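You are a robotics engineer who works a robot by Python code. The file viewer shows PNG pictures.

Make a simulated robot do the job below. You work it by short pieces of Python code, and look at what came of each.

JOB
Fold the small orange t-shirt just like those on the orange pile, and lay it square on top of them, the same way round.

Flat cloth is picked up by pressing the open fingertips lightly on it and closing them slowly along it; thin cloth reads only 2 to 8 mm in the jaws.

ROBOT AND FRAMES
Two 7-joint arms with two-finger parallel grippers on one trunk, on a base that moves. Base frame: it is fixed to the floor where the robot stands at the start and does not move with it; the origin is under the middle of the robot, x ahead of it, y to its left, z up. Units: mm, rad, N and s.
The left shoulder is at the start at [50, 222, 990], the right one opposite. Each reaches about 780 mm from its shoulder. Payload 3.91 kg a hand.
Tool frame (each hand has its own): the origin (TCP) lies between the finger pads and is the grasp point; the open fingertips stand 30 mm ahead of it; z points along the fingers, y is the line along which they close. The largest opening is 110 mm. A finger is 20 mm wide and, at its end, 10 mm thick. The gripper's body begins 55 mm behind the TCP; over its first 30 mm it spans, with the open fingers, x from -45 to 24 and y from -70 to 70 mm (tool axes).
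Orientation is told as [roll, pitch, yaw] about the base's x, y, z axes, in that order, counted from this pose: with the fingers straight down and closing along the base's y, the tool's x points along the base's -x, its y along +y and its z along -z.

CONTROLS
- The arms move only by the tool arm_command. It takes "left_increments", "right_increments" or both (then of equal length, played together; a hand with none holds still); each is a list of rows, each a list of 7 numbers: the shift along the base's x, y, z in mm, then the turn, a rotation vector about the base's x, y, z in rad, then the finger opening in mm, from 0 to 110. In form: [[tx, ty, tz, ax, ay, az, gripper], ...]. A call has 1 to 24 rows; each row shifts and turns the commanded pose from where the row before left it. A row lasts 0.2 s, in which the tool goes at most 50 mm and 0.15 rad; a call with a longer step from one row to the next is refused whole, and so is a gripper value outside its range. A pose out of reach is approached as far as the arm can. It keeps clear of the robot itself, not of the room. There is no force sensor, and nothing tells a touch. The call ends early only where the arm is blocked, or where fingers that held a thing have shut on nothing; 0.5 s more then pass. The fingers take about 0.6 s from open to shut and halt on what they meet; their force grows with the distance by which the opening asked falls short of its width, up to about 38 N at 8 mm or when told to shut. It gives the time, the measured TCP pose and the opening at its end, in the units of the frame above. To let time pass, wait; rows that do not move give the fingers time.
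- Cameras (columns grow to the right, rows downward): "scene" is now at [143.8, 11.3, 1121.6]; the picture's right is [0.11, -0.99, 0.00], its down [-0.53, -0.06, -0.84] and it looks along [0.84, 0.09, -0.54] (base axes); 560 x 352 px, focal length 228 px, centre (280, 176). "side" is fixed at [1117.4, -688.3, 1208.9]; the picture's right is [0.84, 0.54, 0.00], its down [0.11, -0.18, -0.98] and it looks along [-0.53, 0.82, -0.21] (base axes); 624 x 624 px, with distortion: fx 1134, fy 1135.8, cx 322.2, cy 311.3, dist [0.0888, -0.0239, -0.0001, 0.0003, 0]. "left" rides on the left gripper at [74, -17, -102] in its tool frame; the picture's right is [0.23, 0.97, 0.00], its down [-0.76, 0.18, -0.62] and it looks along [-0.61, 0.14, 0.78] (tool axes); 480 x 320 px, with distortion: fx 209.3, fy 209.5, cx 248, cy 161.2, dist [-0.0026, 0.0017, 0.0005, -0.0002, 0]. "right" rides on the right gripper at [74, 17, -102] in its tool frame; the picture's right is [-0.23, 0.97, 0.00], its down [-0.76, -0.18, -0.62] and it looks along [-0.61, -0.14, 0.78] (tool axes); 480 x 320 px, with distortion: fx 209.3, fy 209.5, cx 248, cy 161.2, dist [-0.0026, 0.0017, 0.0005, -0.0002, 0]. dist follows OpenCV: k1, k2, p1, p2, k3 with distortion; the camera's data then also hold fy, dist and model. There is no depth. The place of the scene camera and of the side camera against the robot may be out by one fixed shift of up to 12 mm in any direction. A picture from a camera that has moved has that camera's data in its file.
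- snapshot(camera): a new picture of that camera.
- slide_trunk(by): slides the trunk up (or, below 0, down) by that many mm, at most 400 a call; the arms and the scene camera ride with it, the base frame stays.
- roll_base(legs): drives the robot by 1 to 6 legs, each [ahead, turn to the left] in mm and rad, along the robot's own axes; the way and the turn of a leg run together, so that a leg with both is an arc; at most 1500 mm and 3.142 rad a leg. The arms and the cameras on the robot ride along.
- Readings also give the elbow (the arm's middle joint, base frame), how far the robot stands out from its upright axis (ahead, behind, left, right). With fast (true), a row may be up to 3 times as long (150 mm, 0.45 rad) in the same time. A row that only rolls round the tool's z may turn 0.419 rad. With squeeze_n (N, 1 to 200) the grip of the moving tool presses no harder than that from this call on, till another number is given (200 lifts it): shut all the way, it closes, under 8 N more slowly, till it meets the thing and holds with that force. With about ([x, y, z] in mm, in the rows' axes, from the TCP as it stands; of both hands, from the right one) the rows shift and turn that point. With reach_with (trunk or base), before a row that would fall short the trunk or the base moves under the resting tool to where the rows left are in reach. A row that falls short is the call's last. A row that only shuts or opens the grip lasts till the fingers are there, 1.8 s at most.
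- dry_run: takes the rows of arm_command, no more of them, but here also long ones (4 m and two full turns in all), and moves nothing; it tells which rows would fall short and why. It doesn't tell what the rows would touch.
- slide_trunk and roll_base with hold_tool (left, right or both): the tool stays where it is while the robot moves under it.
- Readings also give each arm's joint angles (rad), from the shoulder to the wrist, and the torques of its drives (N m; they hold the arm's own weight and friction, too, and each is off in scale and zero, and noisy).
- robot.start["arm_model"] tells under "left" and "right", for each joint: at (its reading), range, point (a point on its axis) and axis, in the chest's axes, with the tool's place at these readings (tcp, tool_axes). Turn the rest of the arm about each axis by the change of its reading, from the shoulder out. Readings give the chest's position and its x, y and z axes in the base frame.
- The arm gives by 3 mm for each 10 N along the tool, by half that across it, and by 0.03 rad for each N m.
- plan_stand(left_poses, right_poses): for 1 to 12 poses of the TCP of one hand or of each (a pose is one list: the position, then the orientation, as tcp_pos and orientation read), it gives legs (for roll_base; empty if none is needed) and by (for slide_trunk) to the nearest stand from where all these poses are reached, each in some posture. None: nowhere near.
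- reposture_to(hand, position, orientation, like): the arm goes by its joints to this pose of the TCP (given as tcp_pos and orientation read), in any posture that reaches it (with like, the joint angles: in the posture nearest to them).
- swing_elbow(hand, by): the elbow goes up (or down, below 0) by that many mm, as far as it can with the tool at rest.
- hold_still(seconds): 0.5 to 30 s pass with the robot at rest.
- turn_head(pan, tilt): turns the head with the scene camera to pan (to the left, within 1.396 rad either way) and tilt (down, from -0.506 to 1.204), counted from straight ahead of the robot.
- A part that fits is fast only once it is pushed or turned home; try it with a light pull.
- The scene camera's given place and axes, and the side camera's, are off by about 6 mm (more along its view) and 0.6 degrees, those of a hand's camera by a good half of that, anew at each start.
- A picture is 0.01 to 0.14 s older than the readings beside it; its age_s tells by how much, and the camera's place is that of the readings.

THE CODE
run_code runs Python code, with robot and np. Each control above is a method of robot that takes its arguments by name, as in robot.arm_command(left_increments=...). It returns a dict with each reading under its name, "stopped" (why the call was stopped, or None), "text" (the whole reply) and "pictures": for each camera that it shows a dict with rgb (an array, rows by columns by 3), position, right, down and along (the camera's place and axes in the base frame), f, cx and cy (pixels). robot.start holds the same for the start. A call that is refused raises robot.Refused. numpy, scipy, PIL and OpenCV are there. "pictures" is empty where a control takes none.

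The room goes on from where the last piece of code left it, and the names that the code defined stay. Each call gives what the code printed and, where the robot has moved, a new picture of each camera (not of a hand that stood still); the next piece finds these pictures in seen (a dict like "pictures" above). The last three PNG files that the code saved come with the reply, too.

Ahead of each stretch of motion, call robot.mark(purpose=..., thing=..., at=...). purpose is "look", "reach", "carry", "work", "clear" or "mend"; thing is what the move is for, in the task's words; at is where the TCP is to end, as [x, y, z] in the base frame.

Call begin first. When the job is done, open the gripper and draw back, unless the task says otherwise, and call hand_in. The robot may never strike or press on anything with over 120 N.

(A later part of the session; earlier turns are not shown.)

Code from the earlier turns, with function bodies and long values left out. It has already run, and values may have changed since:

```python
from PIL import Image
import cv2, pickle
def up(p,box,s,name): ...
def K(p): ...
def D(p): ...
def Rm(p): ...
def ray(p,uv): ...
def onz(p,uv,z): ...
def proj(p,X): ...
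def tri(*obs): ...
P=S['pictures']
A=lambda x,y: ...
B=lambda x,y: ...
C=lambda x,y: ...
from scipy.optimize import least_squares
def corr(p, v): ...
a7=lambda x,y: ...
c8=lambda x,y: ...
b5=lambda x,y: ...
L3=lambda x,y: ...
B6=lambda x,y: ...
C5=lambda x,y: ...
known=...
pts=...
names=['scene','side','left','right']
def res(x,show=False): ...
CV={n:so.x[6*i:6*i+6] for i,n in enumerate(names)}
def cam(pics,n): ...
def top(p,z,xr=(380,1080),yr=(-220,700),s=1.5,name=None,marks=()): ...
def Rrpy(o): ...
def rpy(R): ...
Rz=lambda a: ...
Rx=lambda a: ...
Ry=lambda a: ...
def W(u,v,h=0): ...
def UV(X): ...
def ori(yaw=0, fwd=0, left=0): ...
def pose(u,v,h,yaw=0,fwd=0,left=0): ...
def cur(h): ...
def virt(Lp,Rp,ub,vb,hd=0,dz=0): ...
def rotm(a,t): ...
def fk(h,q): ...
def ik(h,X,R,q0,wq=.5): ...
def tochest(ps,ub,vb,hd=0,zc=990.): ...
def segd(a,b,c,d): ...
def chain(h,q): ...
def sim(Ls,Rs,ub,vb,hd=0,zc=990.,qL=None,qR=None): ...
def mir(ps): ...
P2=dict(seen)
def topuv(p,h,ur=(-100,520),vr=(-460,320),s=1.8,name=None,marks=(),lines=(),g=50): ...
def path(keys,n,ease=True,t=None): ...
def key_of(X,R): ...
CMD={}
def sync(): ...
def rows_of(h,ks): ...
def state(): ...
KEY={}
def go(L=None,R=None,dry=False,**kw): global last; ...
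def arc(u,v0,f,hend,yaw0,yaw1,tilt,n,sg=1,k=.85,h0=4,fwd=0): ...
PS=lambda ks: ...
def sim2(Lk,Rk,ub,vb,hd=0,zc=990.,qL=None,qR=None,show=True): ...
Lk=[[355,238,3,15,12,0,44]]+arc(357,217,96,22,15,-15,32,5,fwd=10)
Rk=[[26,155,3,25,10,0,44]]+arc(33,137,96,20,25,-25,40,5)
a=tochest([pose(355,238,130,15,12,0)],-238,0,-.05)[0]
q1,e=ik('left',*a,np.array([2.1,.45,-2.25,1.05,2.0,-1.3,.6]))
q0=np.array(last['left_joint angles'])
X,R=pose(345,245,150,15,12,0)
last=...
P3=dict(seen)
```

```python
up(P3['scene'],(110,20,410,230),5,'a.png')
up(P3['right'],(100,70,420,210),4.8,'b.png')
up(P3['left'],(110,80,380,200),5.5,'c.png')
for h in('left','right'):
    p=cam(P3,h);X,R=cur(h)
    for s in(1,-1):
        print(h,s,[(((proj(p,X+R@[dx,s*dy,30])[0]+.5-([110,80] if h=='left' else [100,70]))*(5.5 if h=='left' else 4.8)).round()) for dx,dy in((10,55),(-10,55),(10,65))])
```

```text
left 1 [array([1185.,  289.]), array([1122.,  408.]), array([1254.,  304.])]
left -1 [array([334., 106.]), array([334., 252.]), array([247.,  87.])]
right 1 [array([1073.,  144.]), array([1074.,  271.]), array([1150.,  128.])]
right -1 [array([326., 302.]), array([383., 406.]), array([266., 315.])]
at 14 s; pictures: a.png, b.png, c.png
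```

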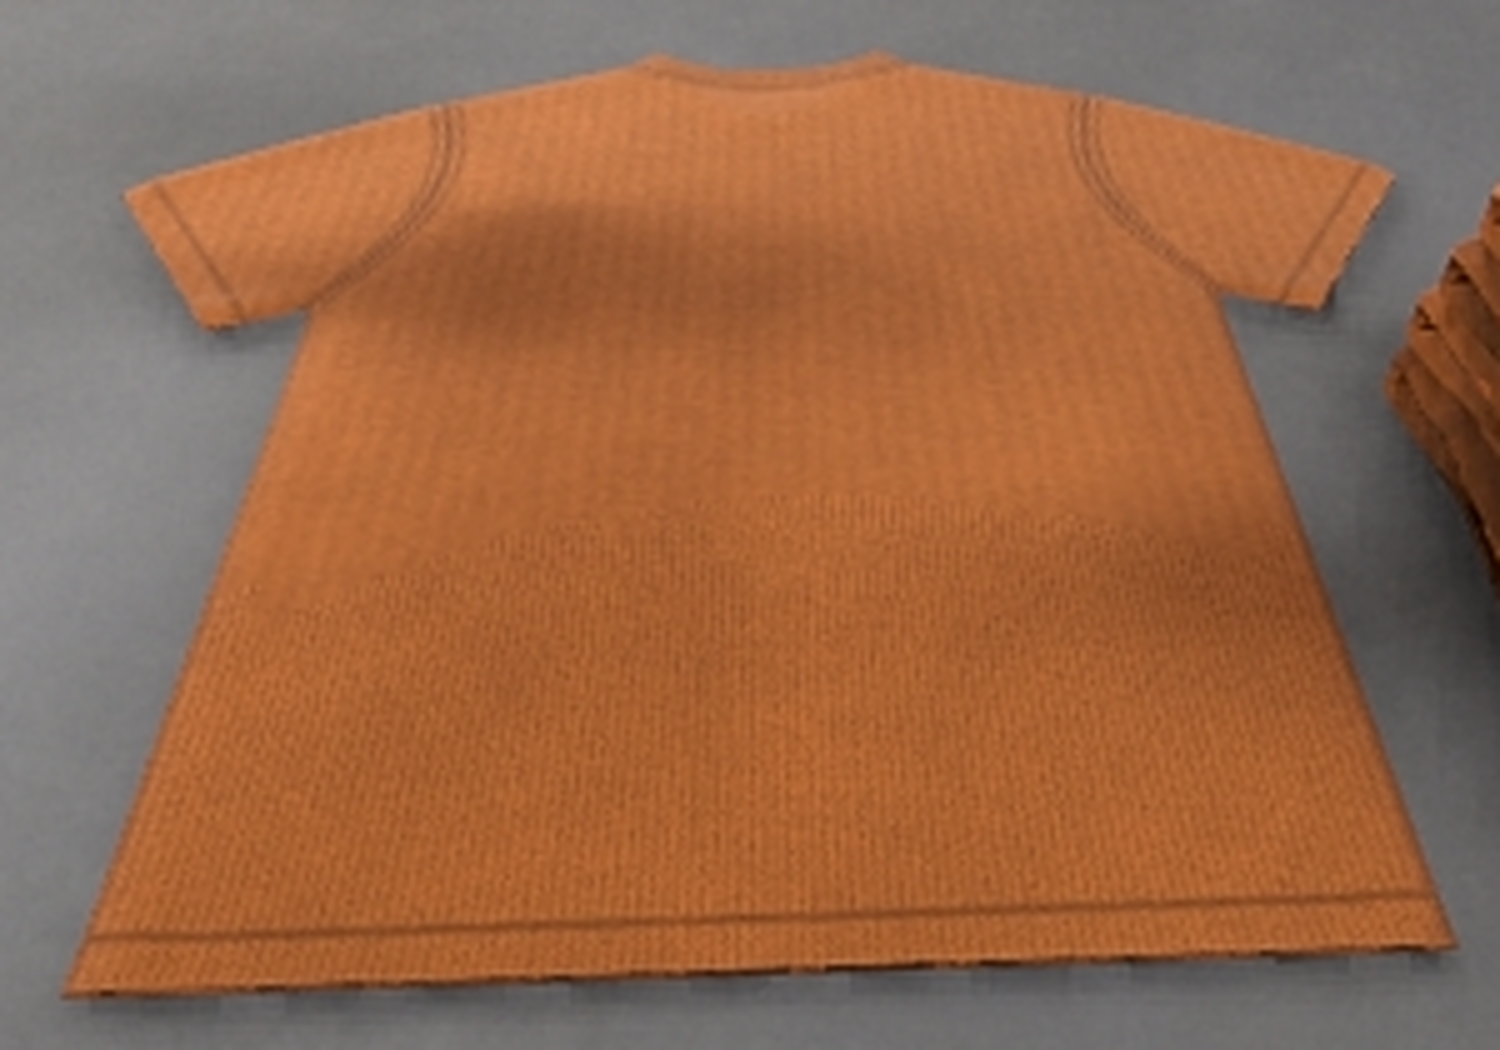

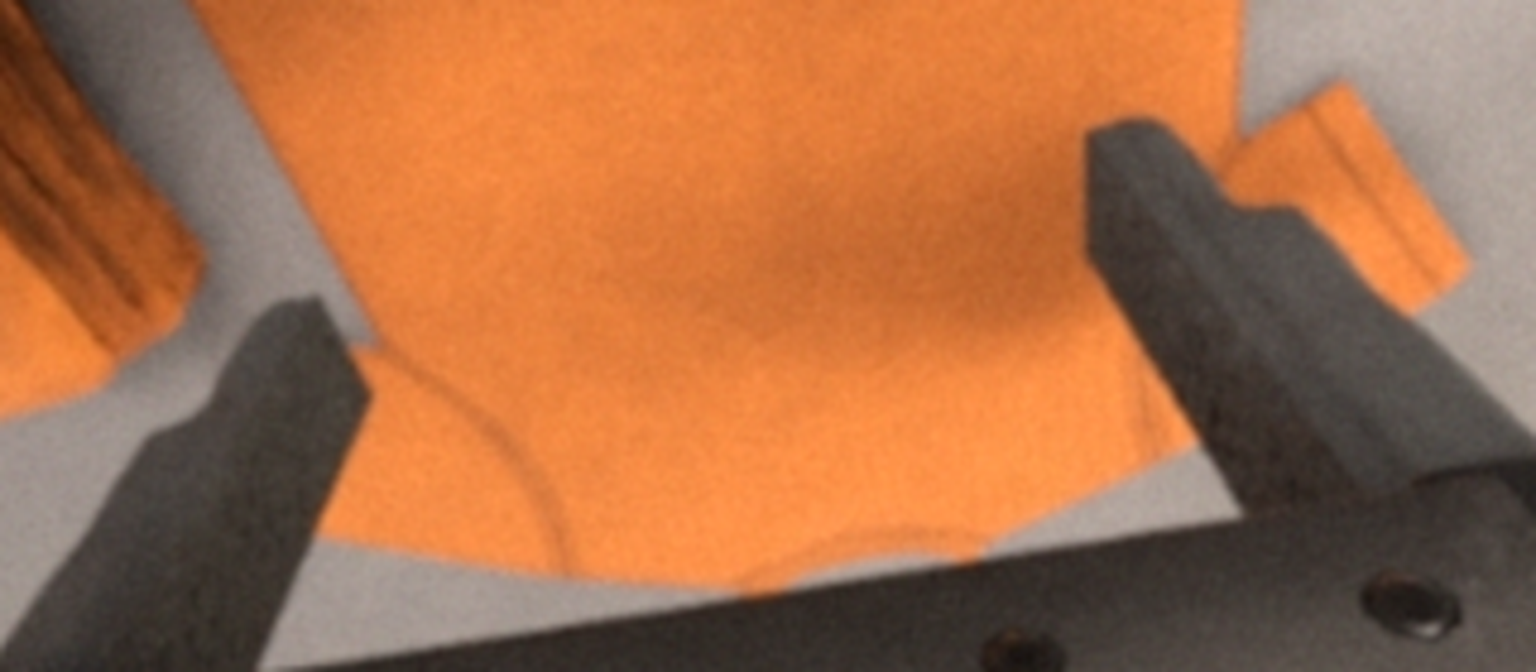

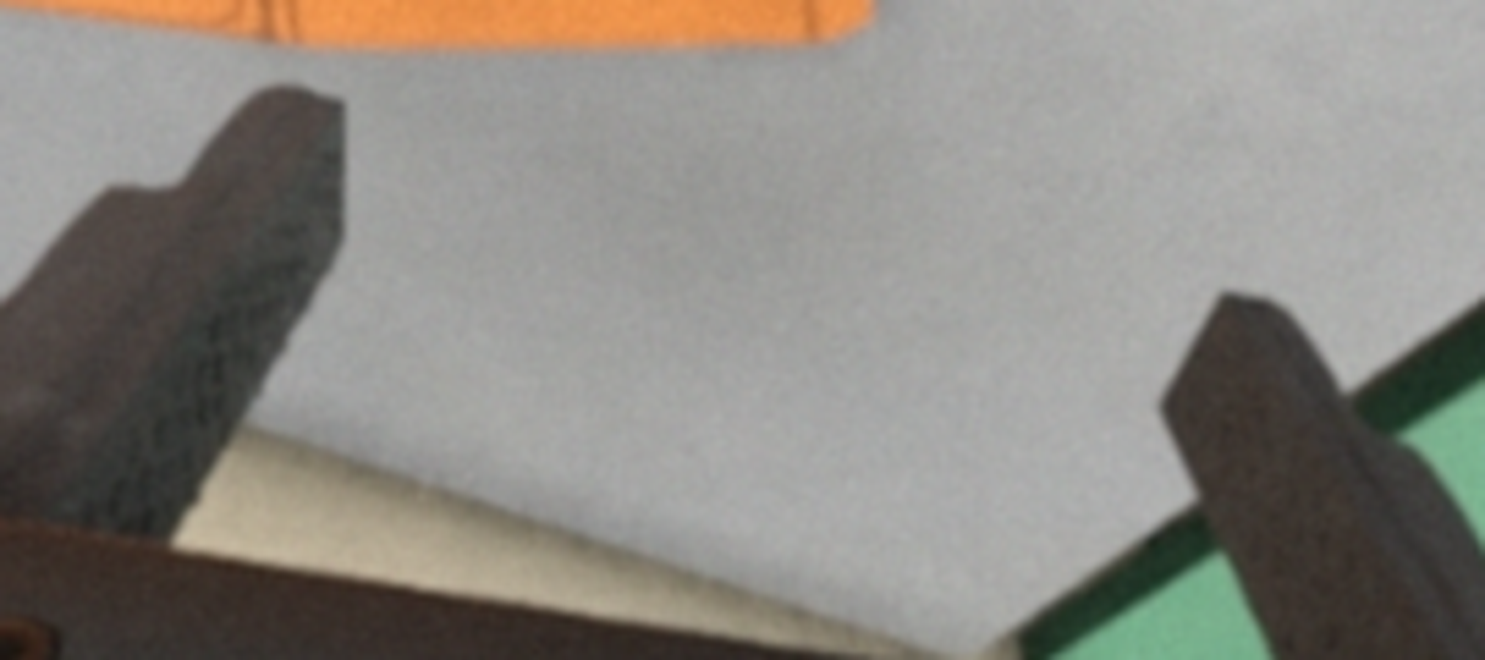

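```python
cr=lambda x0,y0,s:(lambda x,y:(x0+x/s-.5,y0+y/s-.5))
s3=cr(110,20,5);r3=cr(100,70,4.8);l3=cr(40,0,5);l3f=cr(110,80,5.5);s2=cr(130,10,3.6)
KN=[(P,n,X,uv) for n,X,uv in known]
X,R=cur('right');KN+=[(P3,'right',X+R@[dx,dy,30],r3(*uv)) for dx,dy,uv in((10,55,(1087,135)),(-10,55,(1087,258)),(10,-55,(319,296)),(-10,-55,(373,395)))]
X,R=cur('left');KN+=[(P3,'left',X+R@[dx,dy,30],l3f(*uv)) for dx,dy,uv in((10,-55,(345,100)),(-10,-55,(344,240)),(10,55,(1226,291)),(-10,55,(1161,405)))]
PT={k:[(P,n,uv) for n,uv in v] for k,v in pts.items()}
def add(k,*o):PT.setdefault(k,[]).extend(o)
add('hemL',(P3,'scene',s3(60,997)),(P2,'scene',s2(62,622)));add('hemR',(P3,'scene',s3(1460,946)),(P2,'scene',s2(985,632)))
add('slLtip',(P3,'scene',s3(124,195)),(P2,'scene',s2(101,124)),(P3,'right',r3(1472,268)),(P3,'left',l3(1144,420)),(P,'scene',A(307,160)))
add('slLst',(P3,'scene',s3(157,182)),(P3,'left',l3(1090,438)))
add('slLlo',(P3,'scene',s3(205,328)),(P2,'scene',s2(155,213)),(P3,'right',r3(1343,78)),(P,'scene',A(320,212)))
add('pitL',(P3,'scene',s3(312,312)),(P2,'scene',s2(223,202)),(P3,'right',r3(1238,140)),(P,'scene',A(383,207)))
add('seamL',(P3,'scene',s3(445,103)),(P3,'left',l3(593,437)))
add('nkL',(P3,'scene',s3(655,53)),(P2,'scene',s2(460,43)),(P3,'left',l3(205,408)),(P,'scene',A(635,105)))
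add('seamR',(P3,'scene',s3(1085,95)),(P3,'right',r3(570,577)))
add('pitR',(P3,'scene',s3(1218,295)),(P2,'scene',s2(842,207)),(P3,'right',r3(380,345)),(P,'side',C5(1105,550)),(P,'scene',A(895,207)))
PT['slR']=PT['slR'][1:];add('slR',(P3,'scene',s3(1322,308)),(P2,'scene',s2(915,220)))
SH=np.zeros(3)
def cam(pics,n,cv=None,sh=None):
    q=corr(pics[n],(CV if cv is None else cv)[n])
    if n=='scene':
        sh=SH if sh is None else sh;hd=np.arctan2(pics[n]['right'][0],-pics[n]['right'][1]);q['position']=q['position']+Rz(hd)@sh
    return q
def res2(x,show=False):
    cv={n:x[6*i:6*i+6] for i,n in enumerate(names)};sh=x[24:27];r=list(sh/6);cache={}
    def c(pp,n):
        if (id(pp),n) not in cache:cache[id(pp),n]=cam(pp,n,cv,sh)
        return cache[id(pp),n]
    for i,n in enumerate(names):
        s=[(4,.0075),(8,.0075),(2.2,.004),(2.2,.004)][i];r+=list(x[6*i:6*i+3]/s[0])+list(x[6*i+3:6*i+6]/s[1])
    for pp,n,X,uv in KN:
        e=proj(c(pp,n),X)[0]-uv;r+=list(e/(0.8 if n=='scene' else 1.3))
        if show and n in('left','right'):print(n,e.round(1))
    for j,(k,ob) in enumerate(PT.items()):
        X=x[27+3*j:30+3*j];es=[proj(c(pp,n),X)[0]-uv for pp,n,uv in ob]
        for e,(pp,n,uv) in zip(es,ob):r+=list(e/(1.5 if n=='side' else .7))
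        if show:print(k,UV(X).round(1),[(o[1][:2],e.round(1).tolist()) for o,e in zip(ob,es)])
    return np.array(r)
x0=np.r_[np.concatenate([CV[n] for n in names]),0,0,0,np.concatenate([tri(*[(cam(pp,n),uv) for pp,n,uv in ob])[0] for ob in PT.values()])]
so=least_squares(res2,x0,loss='soft_l1',x_scale='jac');res2(so.x,True)
CV={n:so.x[6*i:6*i+6] for i,n in enumerate(names)};SH=so.x[24:27];print(CV,SH)
```

```text
right [-0.6 -1.2]
right [-0.7  0.5]
right [ 0.3 -0.7]
right [1.1 0.9]
left [ 0.5 -0.7]
left [0.5 1.2]
left [-0.9 -1.2]
left [-1.3  0.1]
hemL [  2.2 178.5  10.3] [('sc', [-0.2, -0.1]), ('si', [1.0, -1.3]), ('le', [0.6, 0.2]), ('sc', [0.5, 0.4]), ('sc', [0.1, -0.0])]
hemR [   4.2 -182.2    7. ] [('sc', [0.2, -0.1]), ('ri', [0.2, 0.4]), ('sc', [-0.1, 0.3]), ('sc', [0.1, 0.1])]
colL [   6.8 -271.8   75.6] [('sc', [-0.3, 0.2]), ('si', [0.5, 0.3]), ('ri', [-0.0, -0.3]), ('le', [-0.4, 0.3])]
colR [   2.6 -380.8   76.4] [('sc', [-0.9, 0.0]), ('si', [-1.1, 0.3]), ('ri', [-0.1, 0.5])]
nR [  26.6 -423.    82.9] [('sc', [0.2, 0.3]), ('si', [-0.0, -0.2]), ('ri', [0.2, 0.2])]
tc [-71.7 481.6   1.8] [('si', [-0.7, 0.8]), ('le', [0.1, 0.3])]
slR [ 280.8 -220.     9.6] [('si', [-0.4, 0.3]), ('sc', [0.1, -0.3]), ('sc', [-0.3, 0.0])]
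botL [   7.9 -268.8   14.2] [('sc', [-0.4, -0.4]), ('ri', [-1.0, -0.1]), ('le', [0.2, -0.0])]
botR [   7.6 -375.9    9.1] [('sc', [-0.6, 0.5]), ('ri', [-0.4, -0.0]), ('le', [-0.2, 0.5])]
slLtip [381.9 281.6   6.3] [('sc', [-0.2, -0.1]), ('sc', [-0.4, 0.3]), ('ri', [0.1, 0.3]), ('le', [-0.2, -0.1]), ('sc', [0.2, 0.2])]
slLst [394.7 272.5   4.2] [('sc', [-0.4, 0.2]), ('le', [-0.2, 0.0])]
slLlo [278.8 216.7  10.4] [('sc', [0.2, 0.1]), ('sc', [-0.0, -0.3]), ('ri', [0.2, -0.1]), ('sc', [0.1, 0.3])]
pitL [295.6 182.    6.2] [('sc', [-0.3, -0.4]), ('sc', [0.3, 0.2]), ('ri', [0.2, -0.1]), ('sc', [0.3, 0.2])]
seamL [460.  153.3   6.1] [('sc', [0.5, -0.4]), ('le', [0.3, -0.1])]
nkL [503.6  56.8   6.8] [('sc', [0.0, -0.1]), ('sc', [-0.3, -0.3]), ('le', [0.2, -0.2]), ('sc', [1.0, -0.1])]
seamR [ 456.4 -152.8    6.8] [('sc', [0.1, -0.0]), ('ri', [0.1, -0.1])]
pitR [ 294.4 -182.2    6.6] [('sc', [0.2, -0.1]), ('sc', [0.0, 1.0]), ('ri', [0.5, -0.0]), ('si', [0.1, -0.5]), ('sc', [0.4, -0.5])]
{'scene': array([ 2.32607901,  1.06459461,  6.55070082,  0.01227059,  0.00925179, -0.00006775]), 'side': array([ 1.14164697, -8.53312185,  2.32261448,  0.00081974,  0.00453129,  0.00529008]), 'left': array([-3.50474089, -0.01747172,  3.69606927, -0.0066326 , -0.0006386 , -0.00175642]), 'right': array([ 0.96536697,  1.27740259,  3.59951167, -0.00394358,  0.00569654, -0.00030819])} [-0.34438473 -6.89125058  2.01853969]
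at 14 s; pictures: none, as the robot has not moved
```

```python
kL=np.r_[key_of(*CMD['left']),110];kR=np.r_[key_of(*CMD['right']),110]
gL=[363,237,12,15,12,0,40];gR=[28,153,12,25,10,0,40]
aL=path([kL,[358,239,70,15,12,0,50],gL],14,t=[0,.6,1]);aR=path([kR,[50,135,90,22,10,0,50],gR],14,t=[0,.7,1])
def flap(u,v0,vend,h0,hend,yaw0,yaw1,f0,f1,fb,tilt,n,sg=1,k=.85):
    out=[];r=(v0-vend)/2;c=(v0+vend)/2
    for i in range(1,n+1):
        s=i/n;s=s-0.5*np.sin(2*np.pi*s)/(2*np.pi);ph=np.pi*s
        out.append(np.array([u,sg*(c+r*np.cos(ph)),h0+(hend-h0)*s+k*r*np.sin(ph),sg*(yaw0+(yaw1-yaw0)*s),f0+(f1-f0)*s+fb*np.sin(ph),sg*tilt*s,0]))
    return out
fL=flap(368,219,-24,6,24,15,-15,12,22,10,35,10);fR=flap(35,137,57,6,20,25,-25,10,0,0,40,10)
go(aL+fL,aR+fR,dry=True)
go(aL,aR,dry=True)
```

```text
max step [(np.float64(56.7), np.float64(0.133)), (np.float64(34.6), np.float64(0.16))] every row is in reach
max step [(np.float64(14.8), np.float64(0.001)), (np.float64(34.6), np.float64(0.067))] every row is in reach
at 14 s; pictures: scene, side
```

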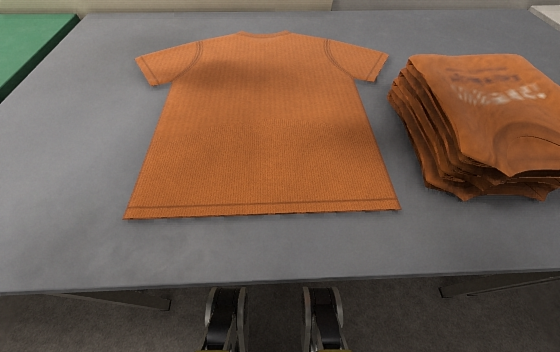

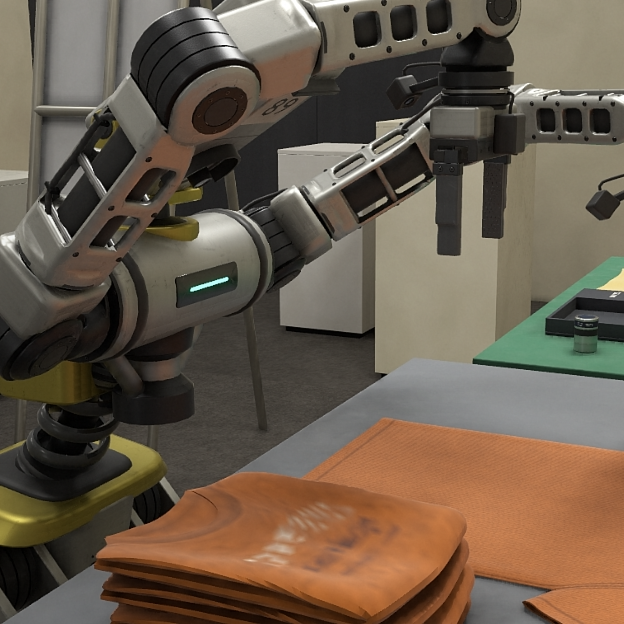

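```python
gL[2]=gR[2]=14
aL=path([kL,[358,239,70,15,12,0,50],gL],12,t=[0,.6,1]);aR=path([kR,[50,135,90,22,10,0,50],gR],12,t=[0,.65,1])
robot.mark(purpose="reach",thing="the left sleeve and left hem corner of the small orange t-shirt",at=list(pose(*gL[:6])[0]))
go(aL,aR);
```

```text
t 17.4 stopped None
left key [362.5 237.   14.4  15.3  12.1   0.3] w 38.9 err [-0.5 -0.2  0.4] q [1.962, 0.565, -2.164, 1.229, 1.848, -1.215, 0.864] tq [15.31, -1.23, 4.95, -2.68, -0.15, 0.15, -0.01] elb [ 68. 356. 284.]
right key [ 27.8 153.   13.7  24.8  10.1  -0.1] w 40.0 err [-0.3 -0.  -0.3] q [2.147, -0.305, -1.791, 1.731, -1.236, 1.112, -1.672] tq [6.68, 8.22, 6.68, -1.91, -0.36, -0.13, -0.18] elb [  41. -124.  343.]
at 17 s; pictures: scene, right, left, side
```

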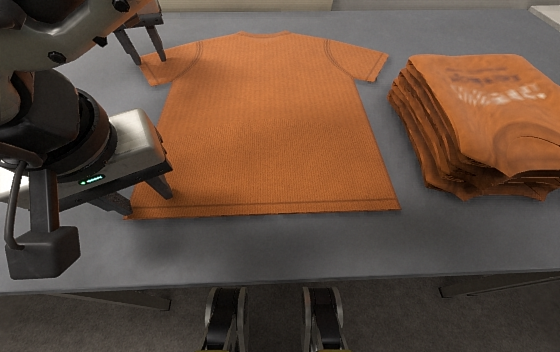

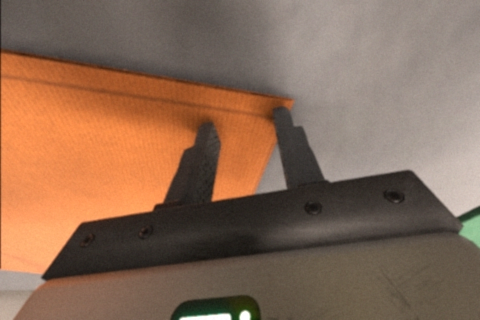

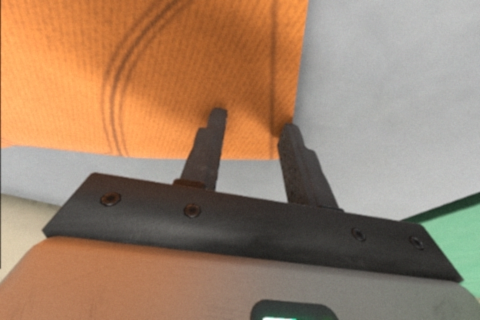

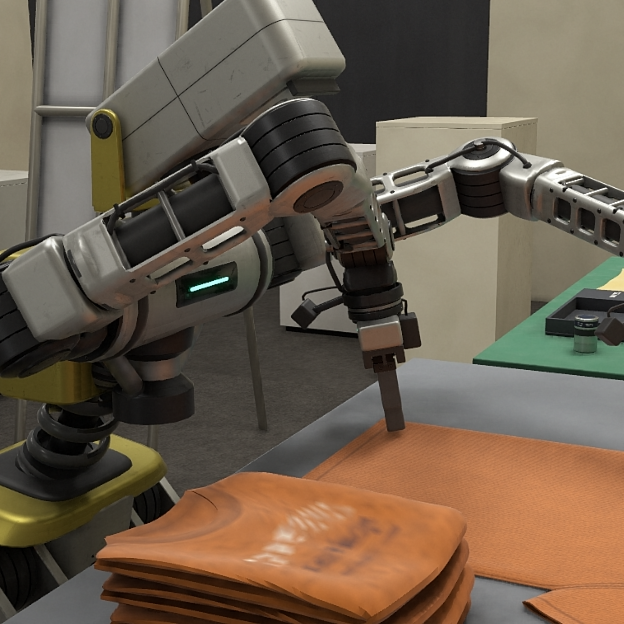

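```python
def foot(h,w=None):
    X,R=cur(h);w=last[h+'_width'] if w is None else w;ls=[]
    for s in(1,-1):
        c=[UV(X+R@[dx,s*(w/2+dy),30]) for dx,dy in((10,0),(10,10),(-10,10),(-10,0))];ls+=[(c[i],c[(i+1)%4]) for i in range(4)]
    return ls
a=topuv(cam(seen,'left'),7,ur=(300,450),vr=(160,310),s=5,lines=foot('left'),g=25)
b=topuv(cam(seen,'right'),7,ur=(-40,110),vr=(80,230),s=5,lines=foot('right'),g=25)
Image.fromarray(np.hstack([a,b])).save('a.png')
up(seen['side'],(340,370,460,460),9,'b.png')
```

```text
at 17 s; pictures: a.png, b.png
```

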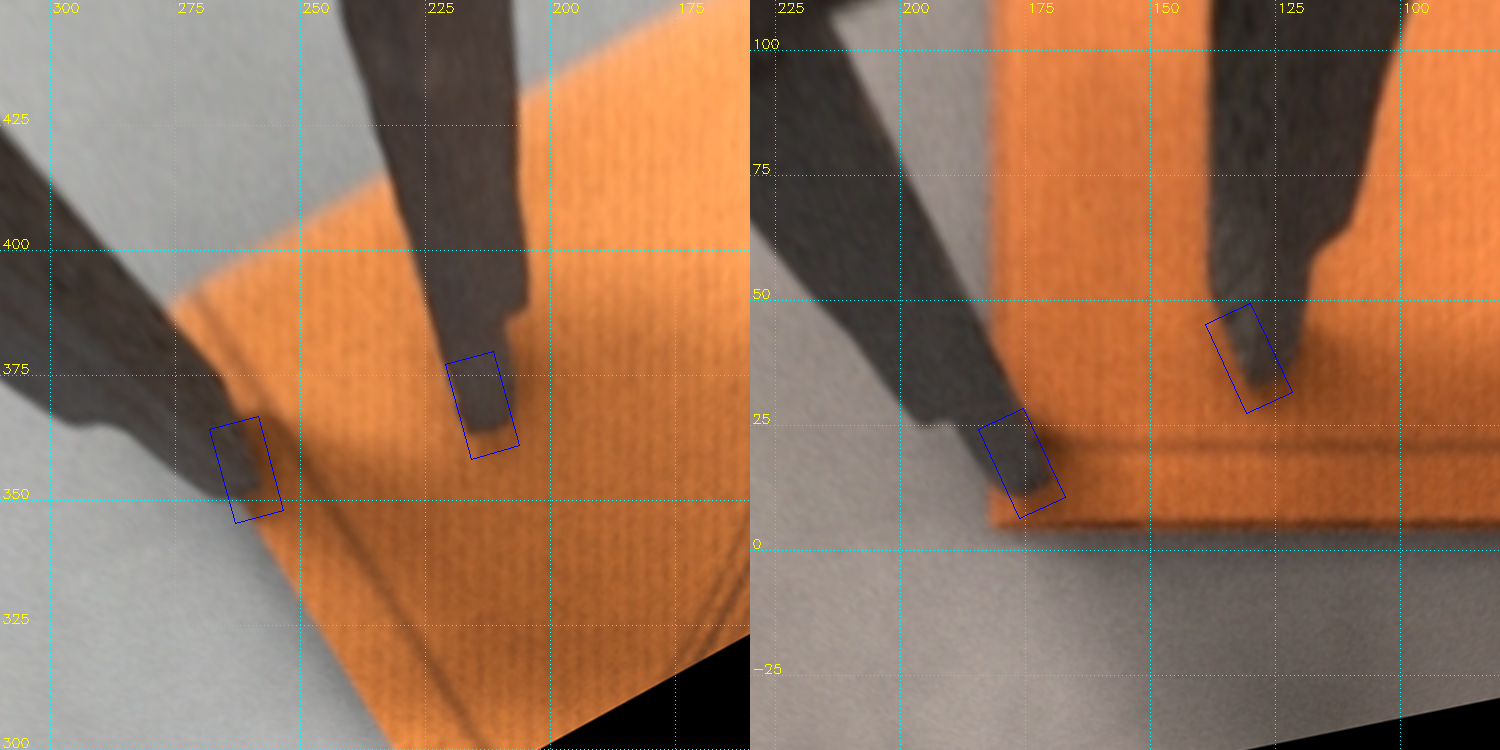

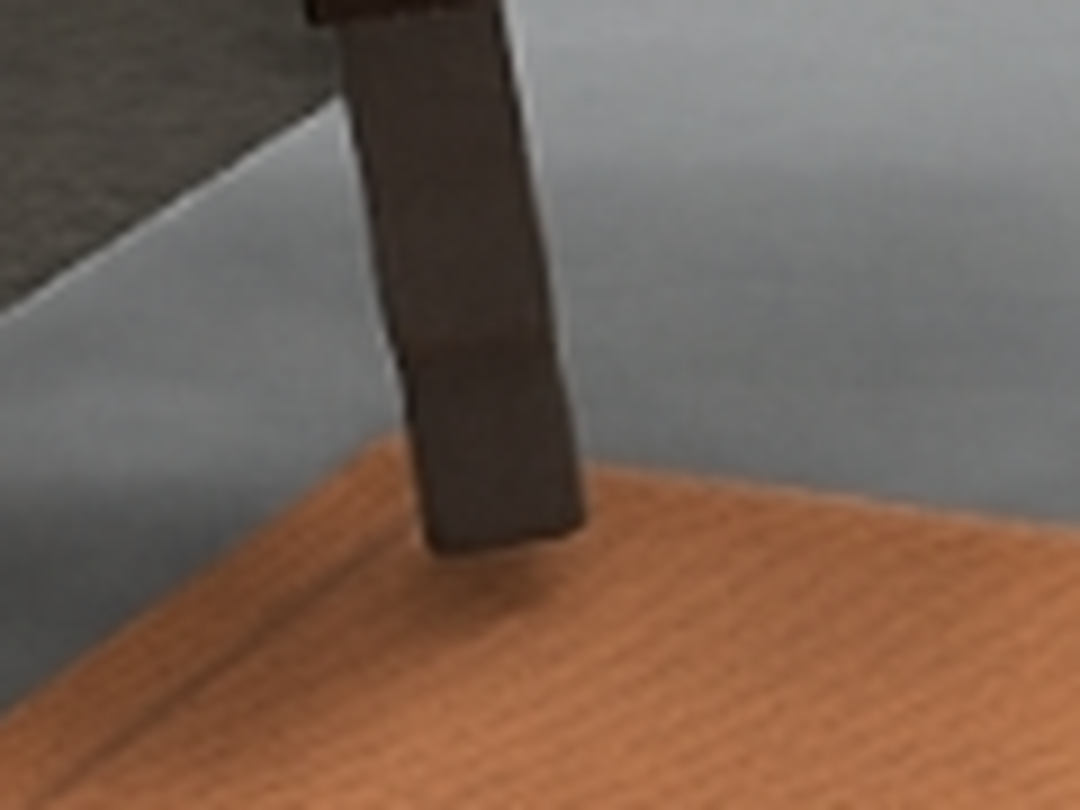

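```python
gL=[364,235,3,15,12,0,40];gR=[28,153,3,25,10,0,40]
go(path([KEY['left'],gL],3),path([KEY['right'],gR],3));
```

```text
t 18.3 stopped None
left key [363.6 235.    8.8  15.3  12.4   0.4] w 38.9 err [-0.5 -0.3  5.8] q [1.946, 0.56, -2.161, 1.223, 1.838, -1.201, 0.871] tq [9.72, -1.31, 3.28, -0.74, 0.24, 0.32, 0.02] elb [ 70. 355. 281.]
right key [ 27.7 153.1   9.   24.8  10.3   0.1] w 40.0 err [-0.4 -0.   6. ] q [2.138, -0.311, -1.803, 1.733, -1.248, 1.098, -1.663] tq [4.56, 2.66, 2.64, -0.9, 0.06, -0.49, -0.17] elb [  42. -124.  340.]
at 18 s; pictures: scene, right, left, side
```

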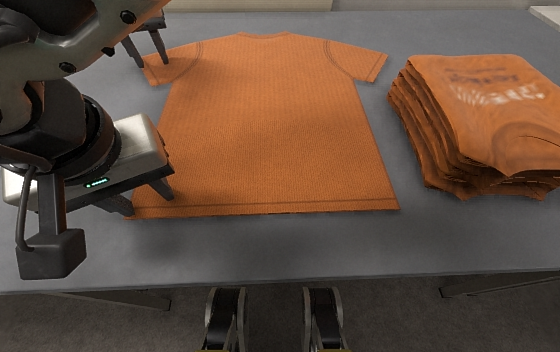

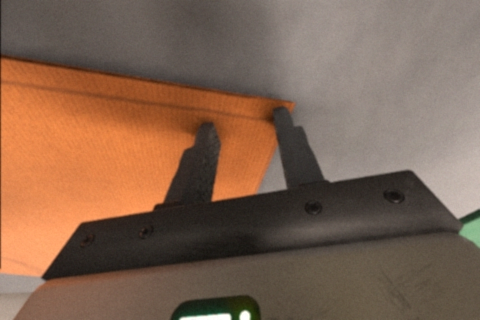

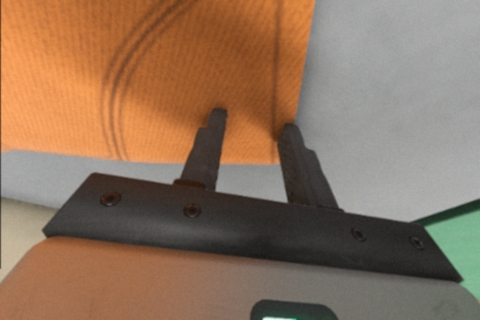

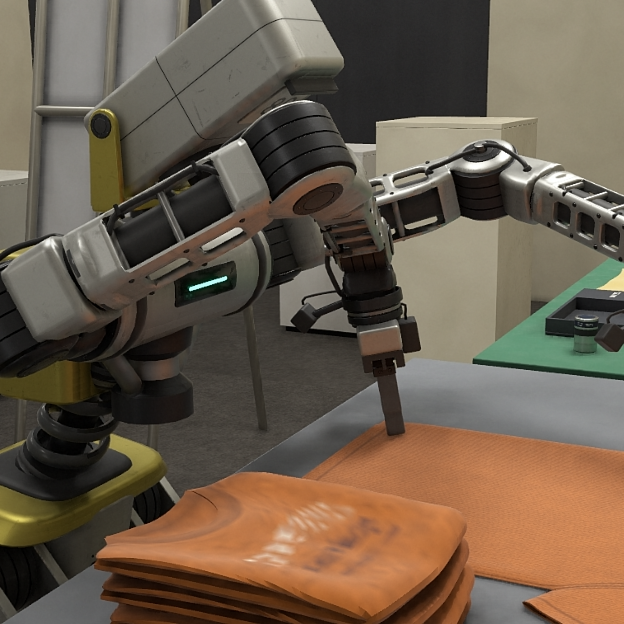

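```python
def pinch(k,side,h,ws):
    # side=+1: the outer finger is on the tool's +y side
    k=np.array(k,float);y=np.radians(k[3]);d=np.array([-np.sin(y),np.cos(y)])*side;out=[]
    for w in ws:
        q=k.copy();q[:2]-=d*(k[6]-max(w,6))/2;q[2]=h;q[6]=w;out.append(q)
    return out
robot.mark(purpose="work",thing="pinch the left sleeve and left hem corner of the t-shirt",at=list(pose(368,219,9,15,12,0)[0]))
ws=[36,32,28,24,20,16,12,6,0,0]
go(pinch(KEY['left'],1,5,ws),pinch(KEY['right'],1,5.5,ws));
up(seen['side'],(340,370,460,460),9,'b.png')
a=np.hstack([cv2.resize(seen[h]['rgb'][40:220,130:370],None,fx=3.2,fy=3.2,interpolation=cv2.INTER_CUBIC) for h in('left','right')]);Image.fromarray(a).save('a.png')
```

```text
t 21.1 stopped None
left key [368.5 217.7   8.9  15.5  12.2   0. ] w 3.2 err [ 0.1 -0.9  3.9] q [1.929, 0.515, -2.142, 1.189, 1.845, -1.211, 0.888] tq [12.57, -1.2, 3.81, -1.16, 0.19, 0.18, 0.01] elb [ 76. 343. 279.]
right key [ 34.4 138.7   9.2  25.1  10.4   0.3] w 3.5 err [-1.1  0.7  3.7] q [2.136, -0.257, -1.815, 1.784, -1.264, 1.086, -1.674] tq [5.55, 5.59, 2.38, -1.08, -0.24, 0.3, -0.23] elb [  46. -138.  342.]
at 21 s; pictures: scene, right, left, side, b.png, a.png
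```

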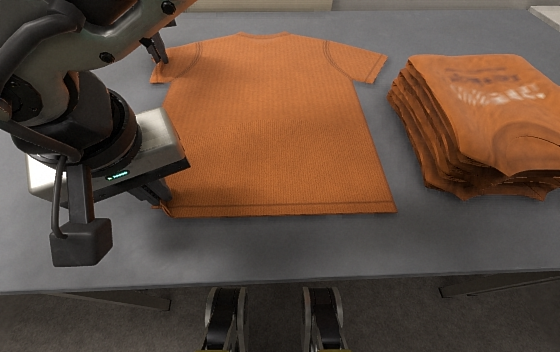

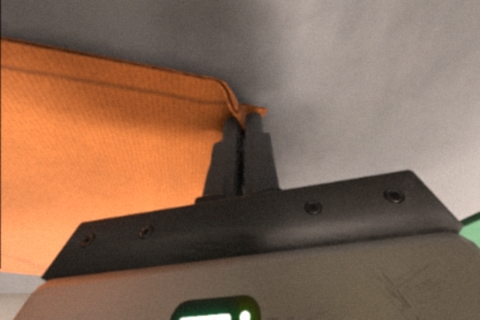

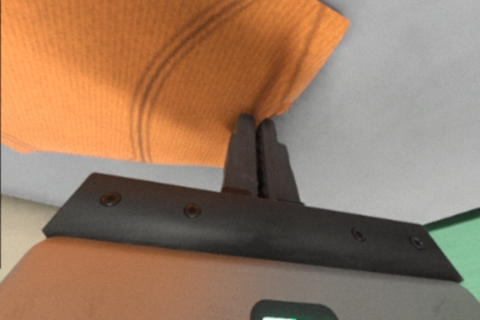

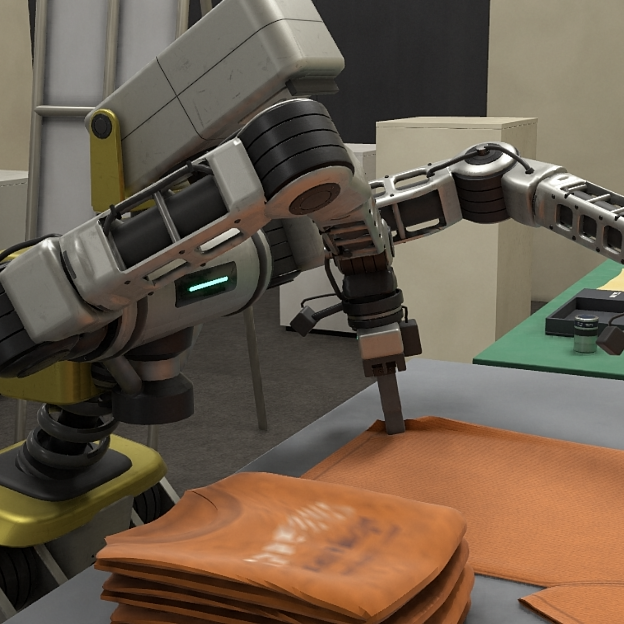

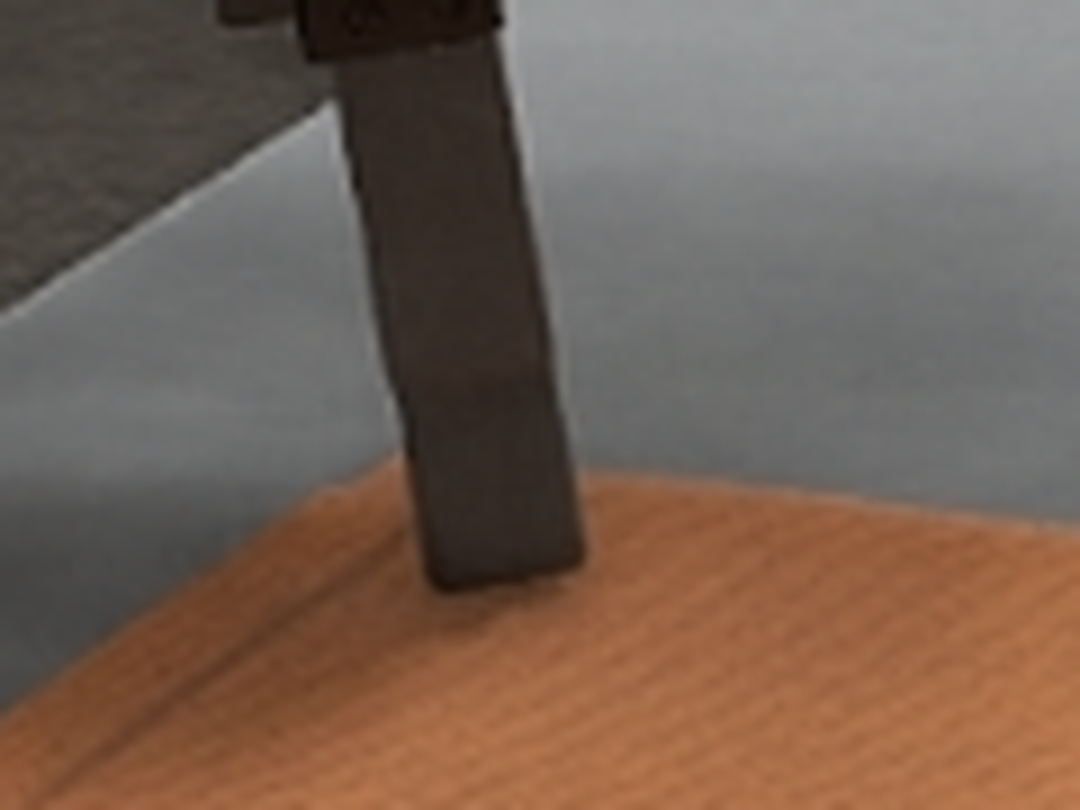

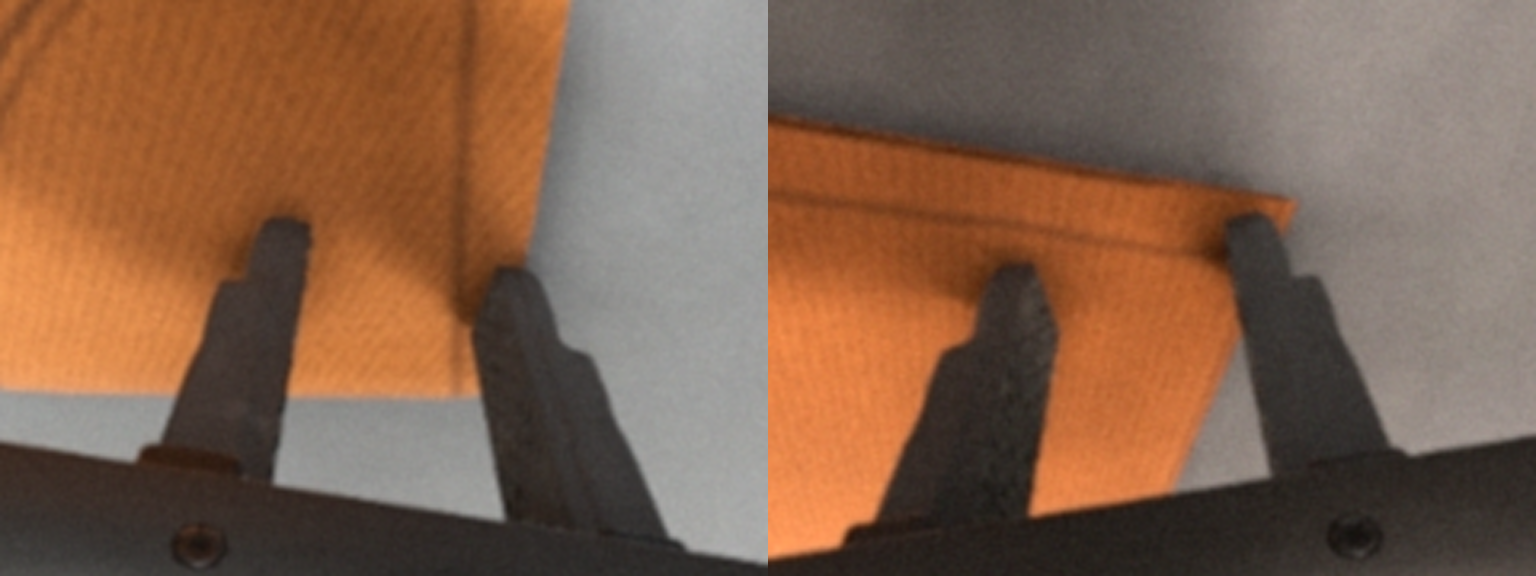

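```python
def hands(pics,name='a.png',box=(130,40,370,220),s=3.2):
    Image.fromarray(np.hstack([cv2.resize(pics[h]['rgb'][box[1]:box[3],box[0]:box[2]],None,fx=s,fy=s,interpolation=cv2.INTER_CUBIC) for h in('left','right') if h in pics])).save(name)
hands(seen);up(seen['side'],(320,380,500,480),7,'b.png')
topuv(cam(seen,'scene'),7,ur=(-50,530),vr=(-320,320),name='c.png');
```

```text
at 21 s; pictures: a.png, b.png, c.png
```

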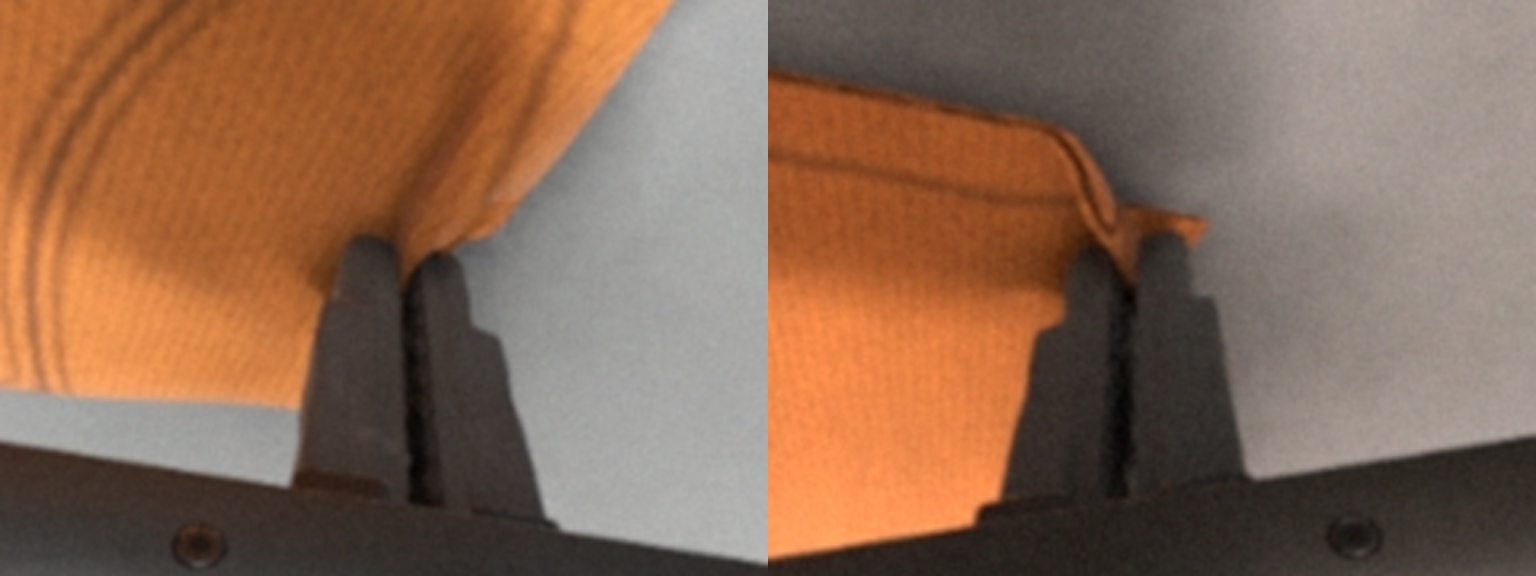

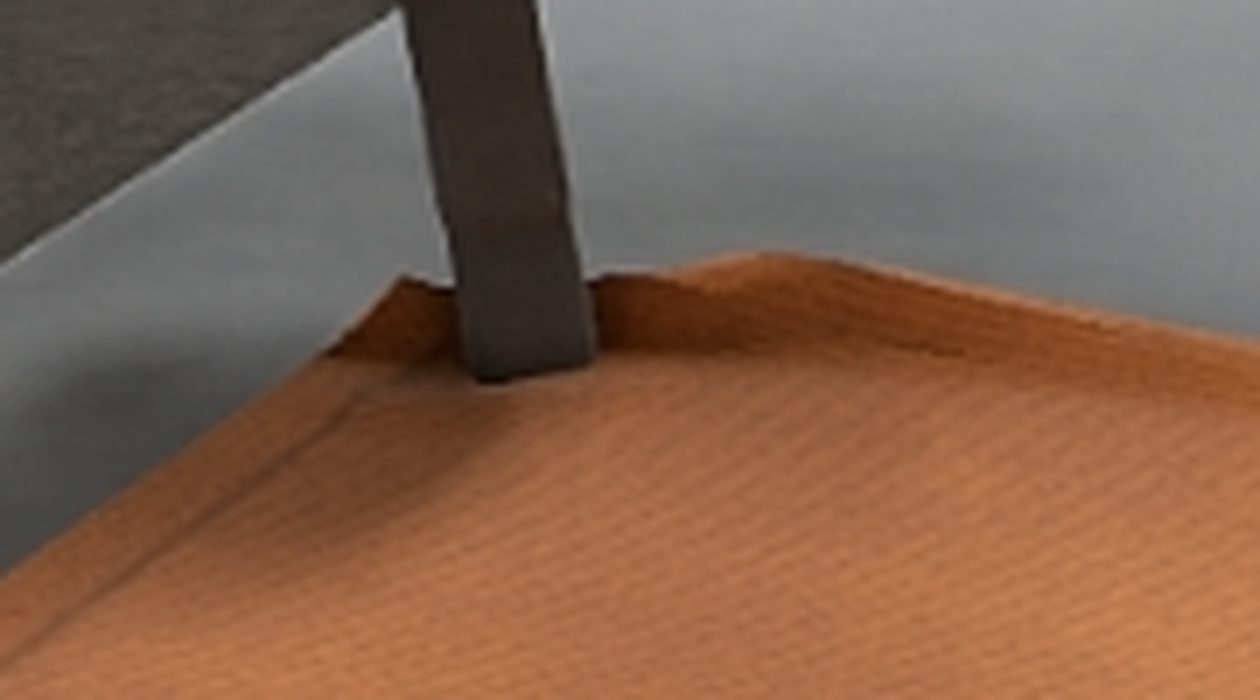

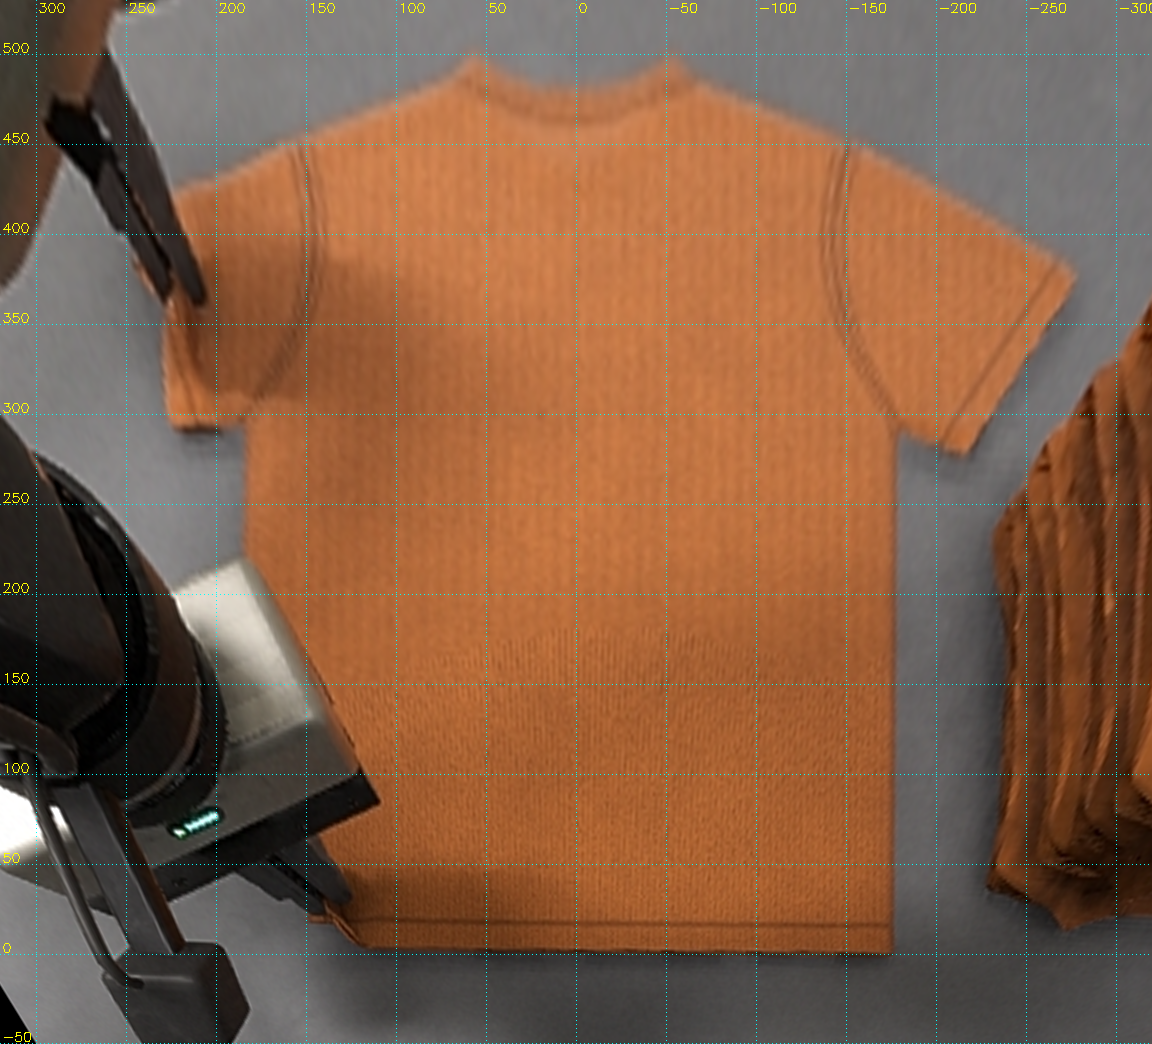

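```python
fL=flap(368.5,218,-19,8,24,15,-15,12,22,10,35,16);fR=flap(35,138,66,8,21,25,-25,10,0,0,40,16,k=.9)
for k in fR[:3]:k[2]+=1
go(fL,fR,dry=True)
robot.mark(purpose="work",thing="fold the left side of the t-shirt in",at=list(pose(*fL[-1][:6])[0]))
go(fL,fR)
n=last['pictures'];hands(n,box=(60,0,420,240),s=2.1);up(n['side'],(280,340,624,600),4.2,'b.png')
topuv(cam(n,'scene'),10,ur=(-50,530),vr=(-320,320),name='c.png');
```

```text
max step [(np.float64(35.2), np.float64(0.084)), (np.float64(12.2), np.float64(0.101))] every row is in reach
t 24.8 stopped None
left key [368.1 -19.4  24.9 -14.5  22.1  35.2] w 3.2 err [-0.3 -0.6  0.8] q [1.794, -0.26, -2.065, 0.827, 1.408, -1.482, 0.745] tq [16.45, 1.99, 2.87, -2.66, -0.58, -0.05, 0.0] elb [ 93. 117. 248.]
right key [ 35.1  65.7  21.1 -25.   -0.   40. ] w 3.5 err [ 0.1 -0.3  0.1] q [2.063, 0.3, -1.962, 2.447, -2.222, 0.735, -0.208] tq [6.77, 0.89, 5.97, -1.08, -0.45, -0.28, -0.13] elb [  58. -304.  325.]
Traceback (most recent call last):
  File "code25", line 7, in <module>
    n=last['pictures'];hands(n,box=(60,0,420,240),s=2.1);up(n['side'],(280,340,624,600),4.2,'b.png')
                       ~~~~~^^^^^^^^^^^^^^^^^^^^^^^^^^^^
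  File "code24", line 3, in hands
    Image.fromarray(np.hstack([cv2.resize(pics[h]['rgb'][box[1]:box[3],box[0]:box[2]],None,fx=s,fy=s,interpolation=cv2.INTER_CUBIC) for h in('left','right') if h in pics])).save(name)
                    ~~~~~~~~~^^^^^^^^^^^^^^^^^^^^^^^^^^^^^^^^^^^^^^^^^^^^^^^^^^^^^^^^^^^^^^^^^^^^^^^^^^^^^^^^^^^^^^^^^^^^^^^^^^^^^^^^^^^^^^^^^^^^^^^^^^^^^^^^^^^^^^^^^^^^^^
ValueError: need at least one array to concatenate
at 25 s; pictures: scene, right, left, side
```

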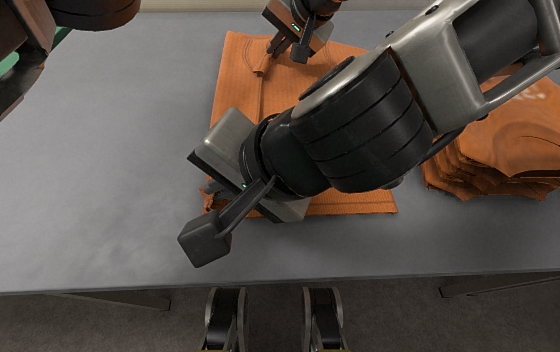

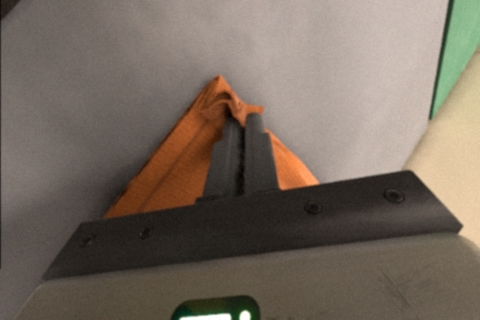

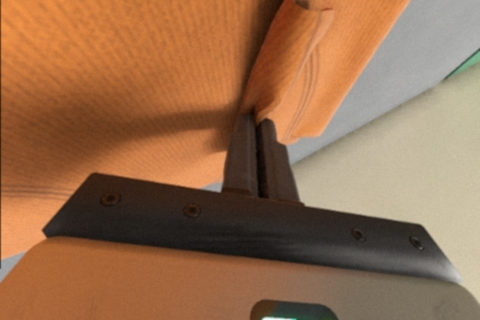

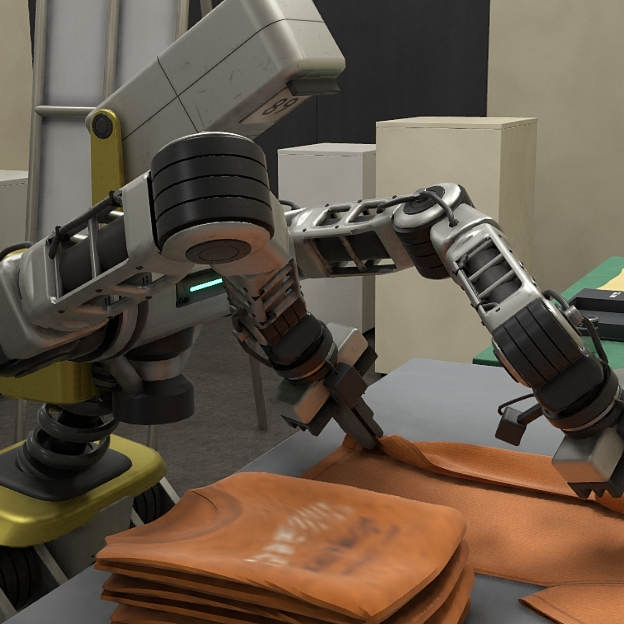

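```python
def show(pics=None,h=10):
    n=seen if pics is None else pics
    hands(n,box=(100,0,400,220),s=2.5);up(n['side'],(280,380,624,600),4.4,'b.png')
    topuv(cam(n,'scene'),h,ur=(-50,530),vr=(-320,320),name='c.png')
show()
```

```text
at 25 s; pictures: a.png, b.png, c.png
```

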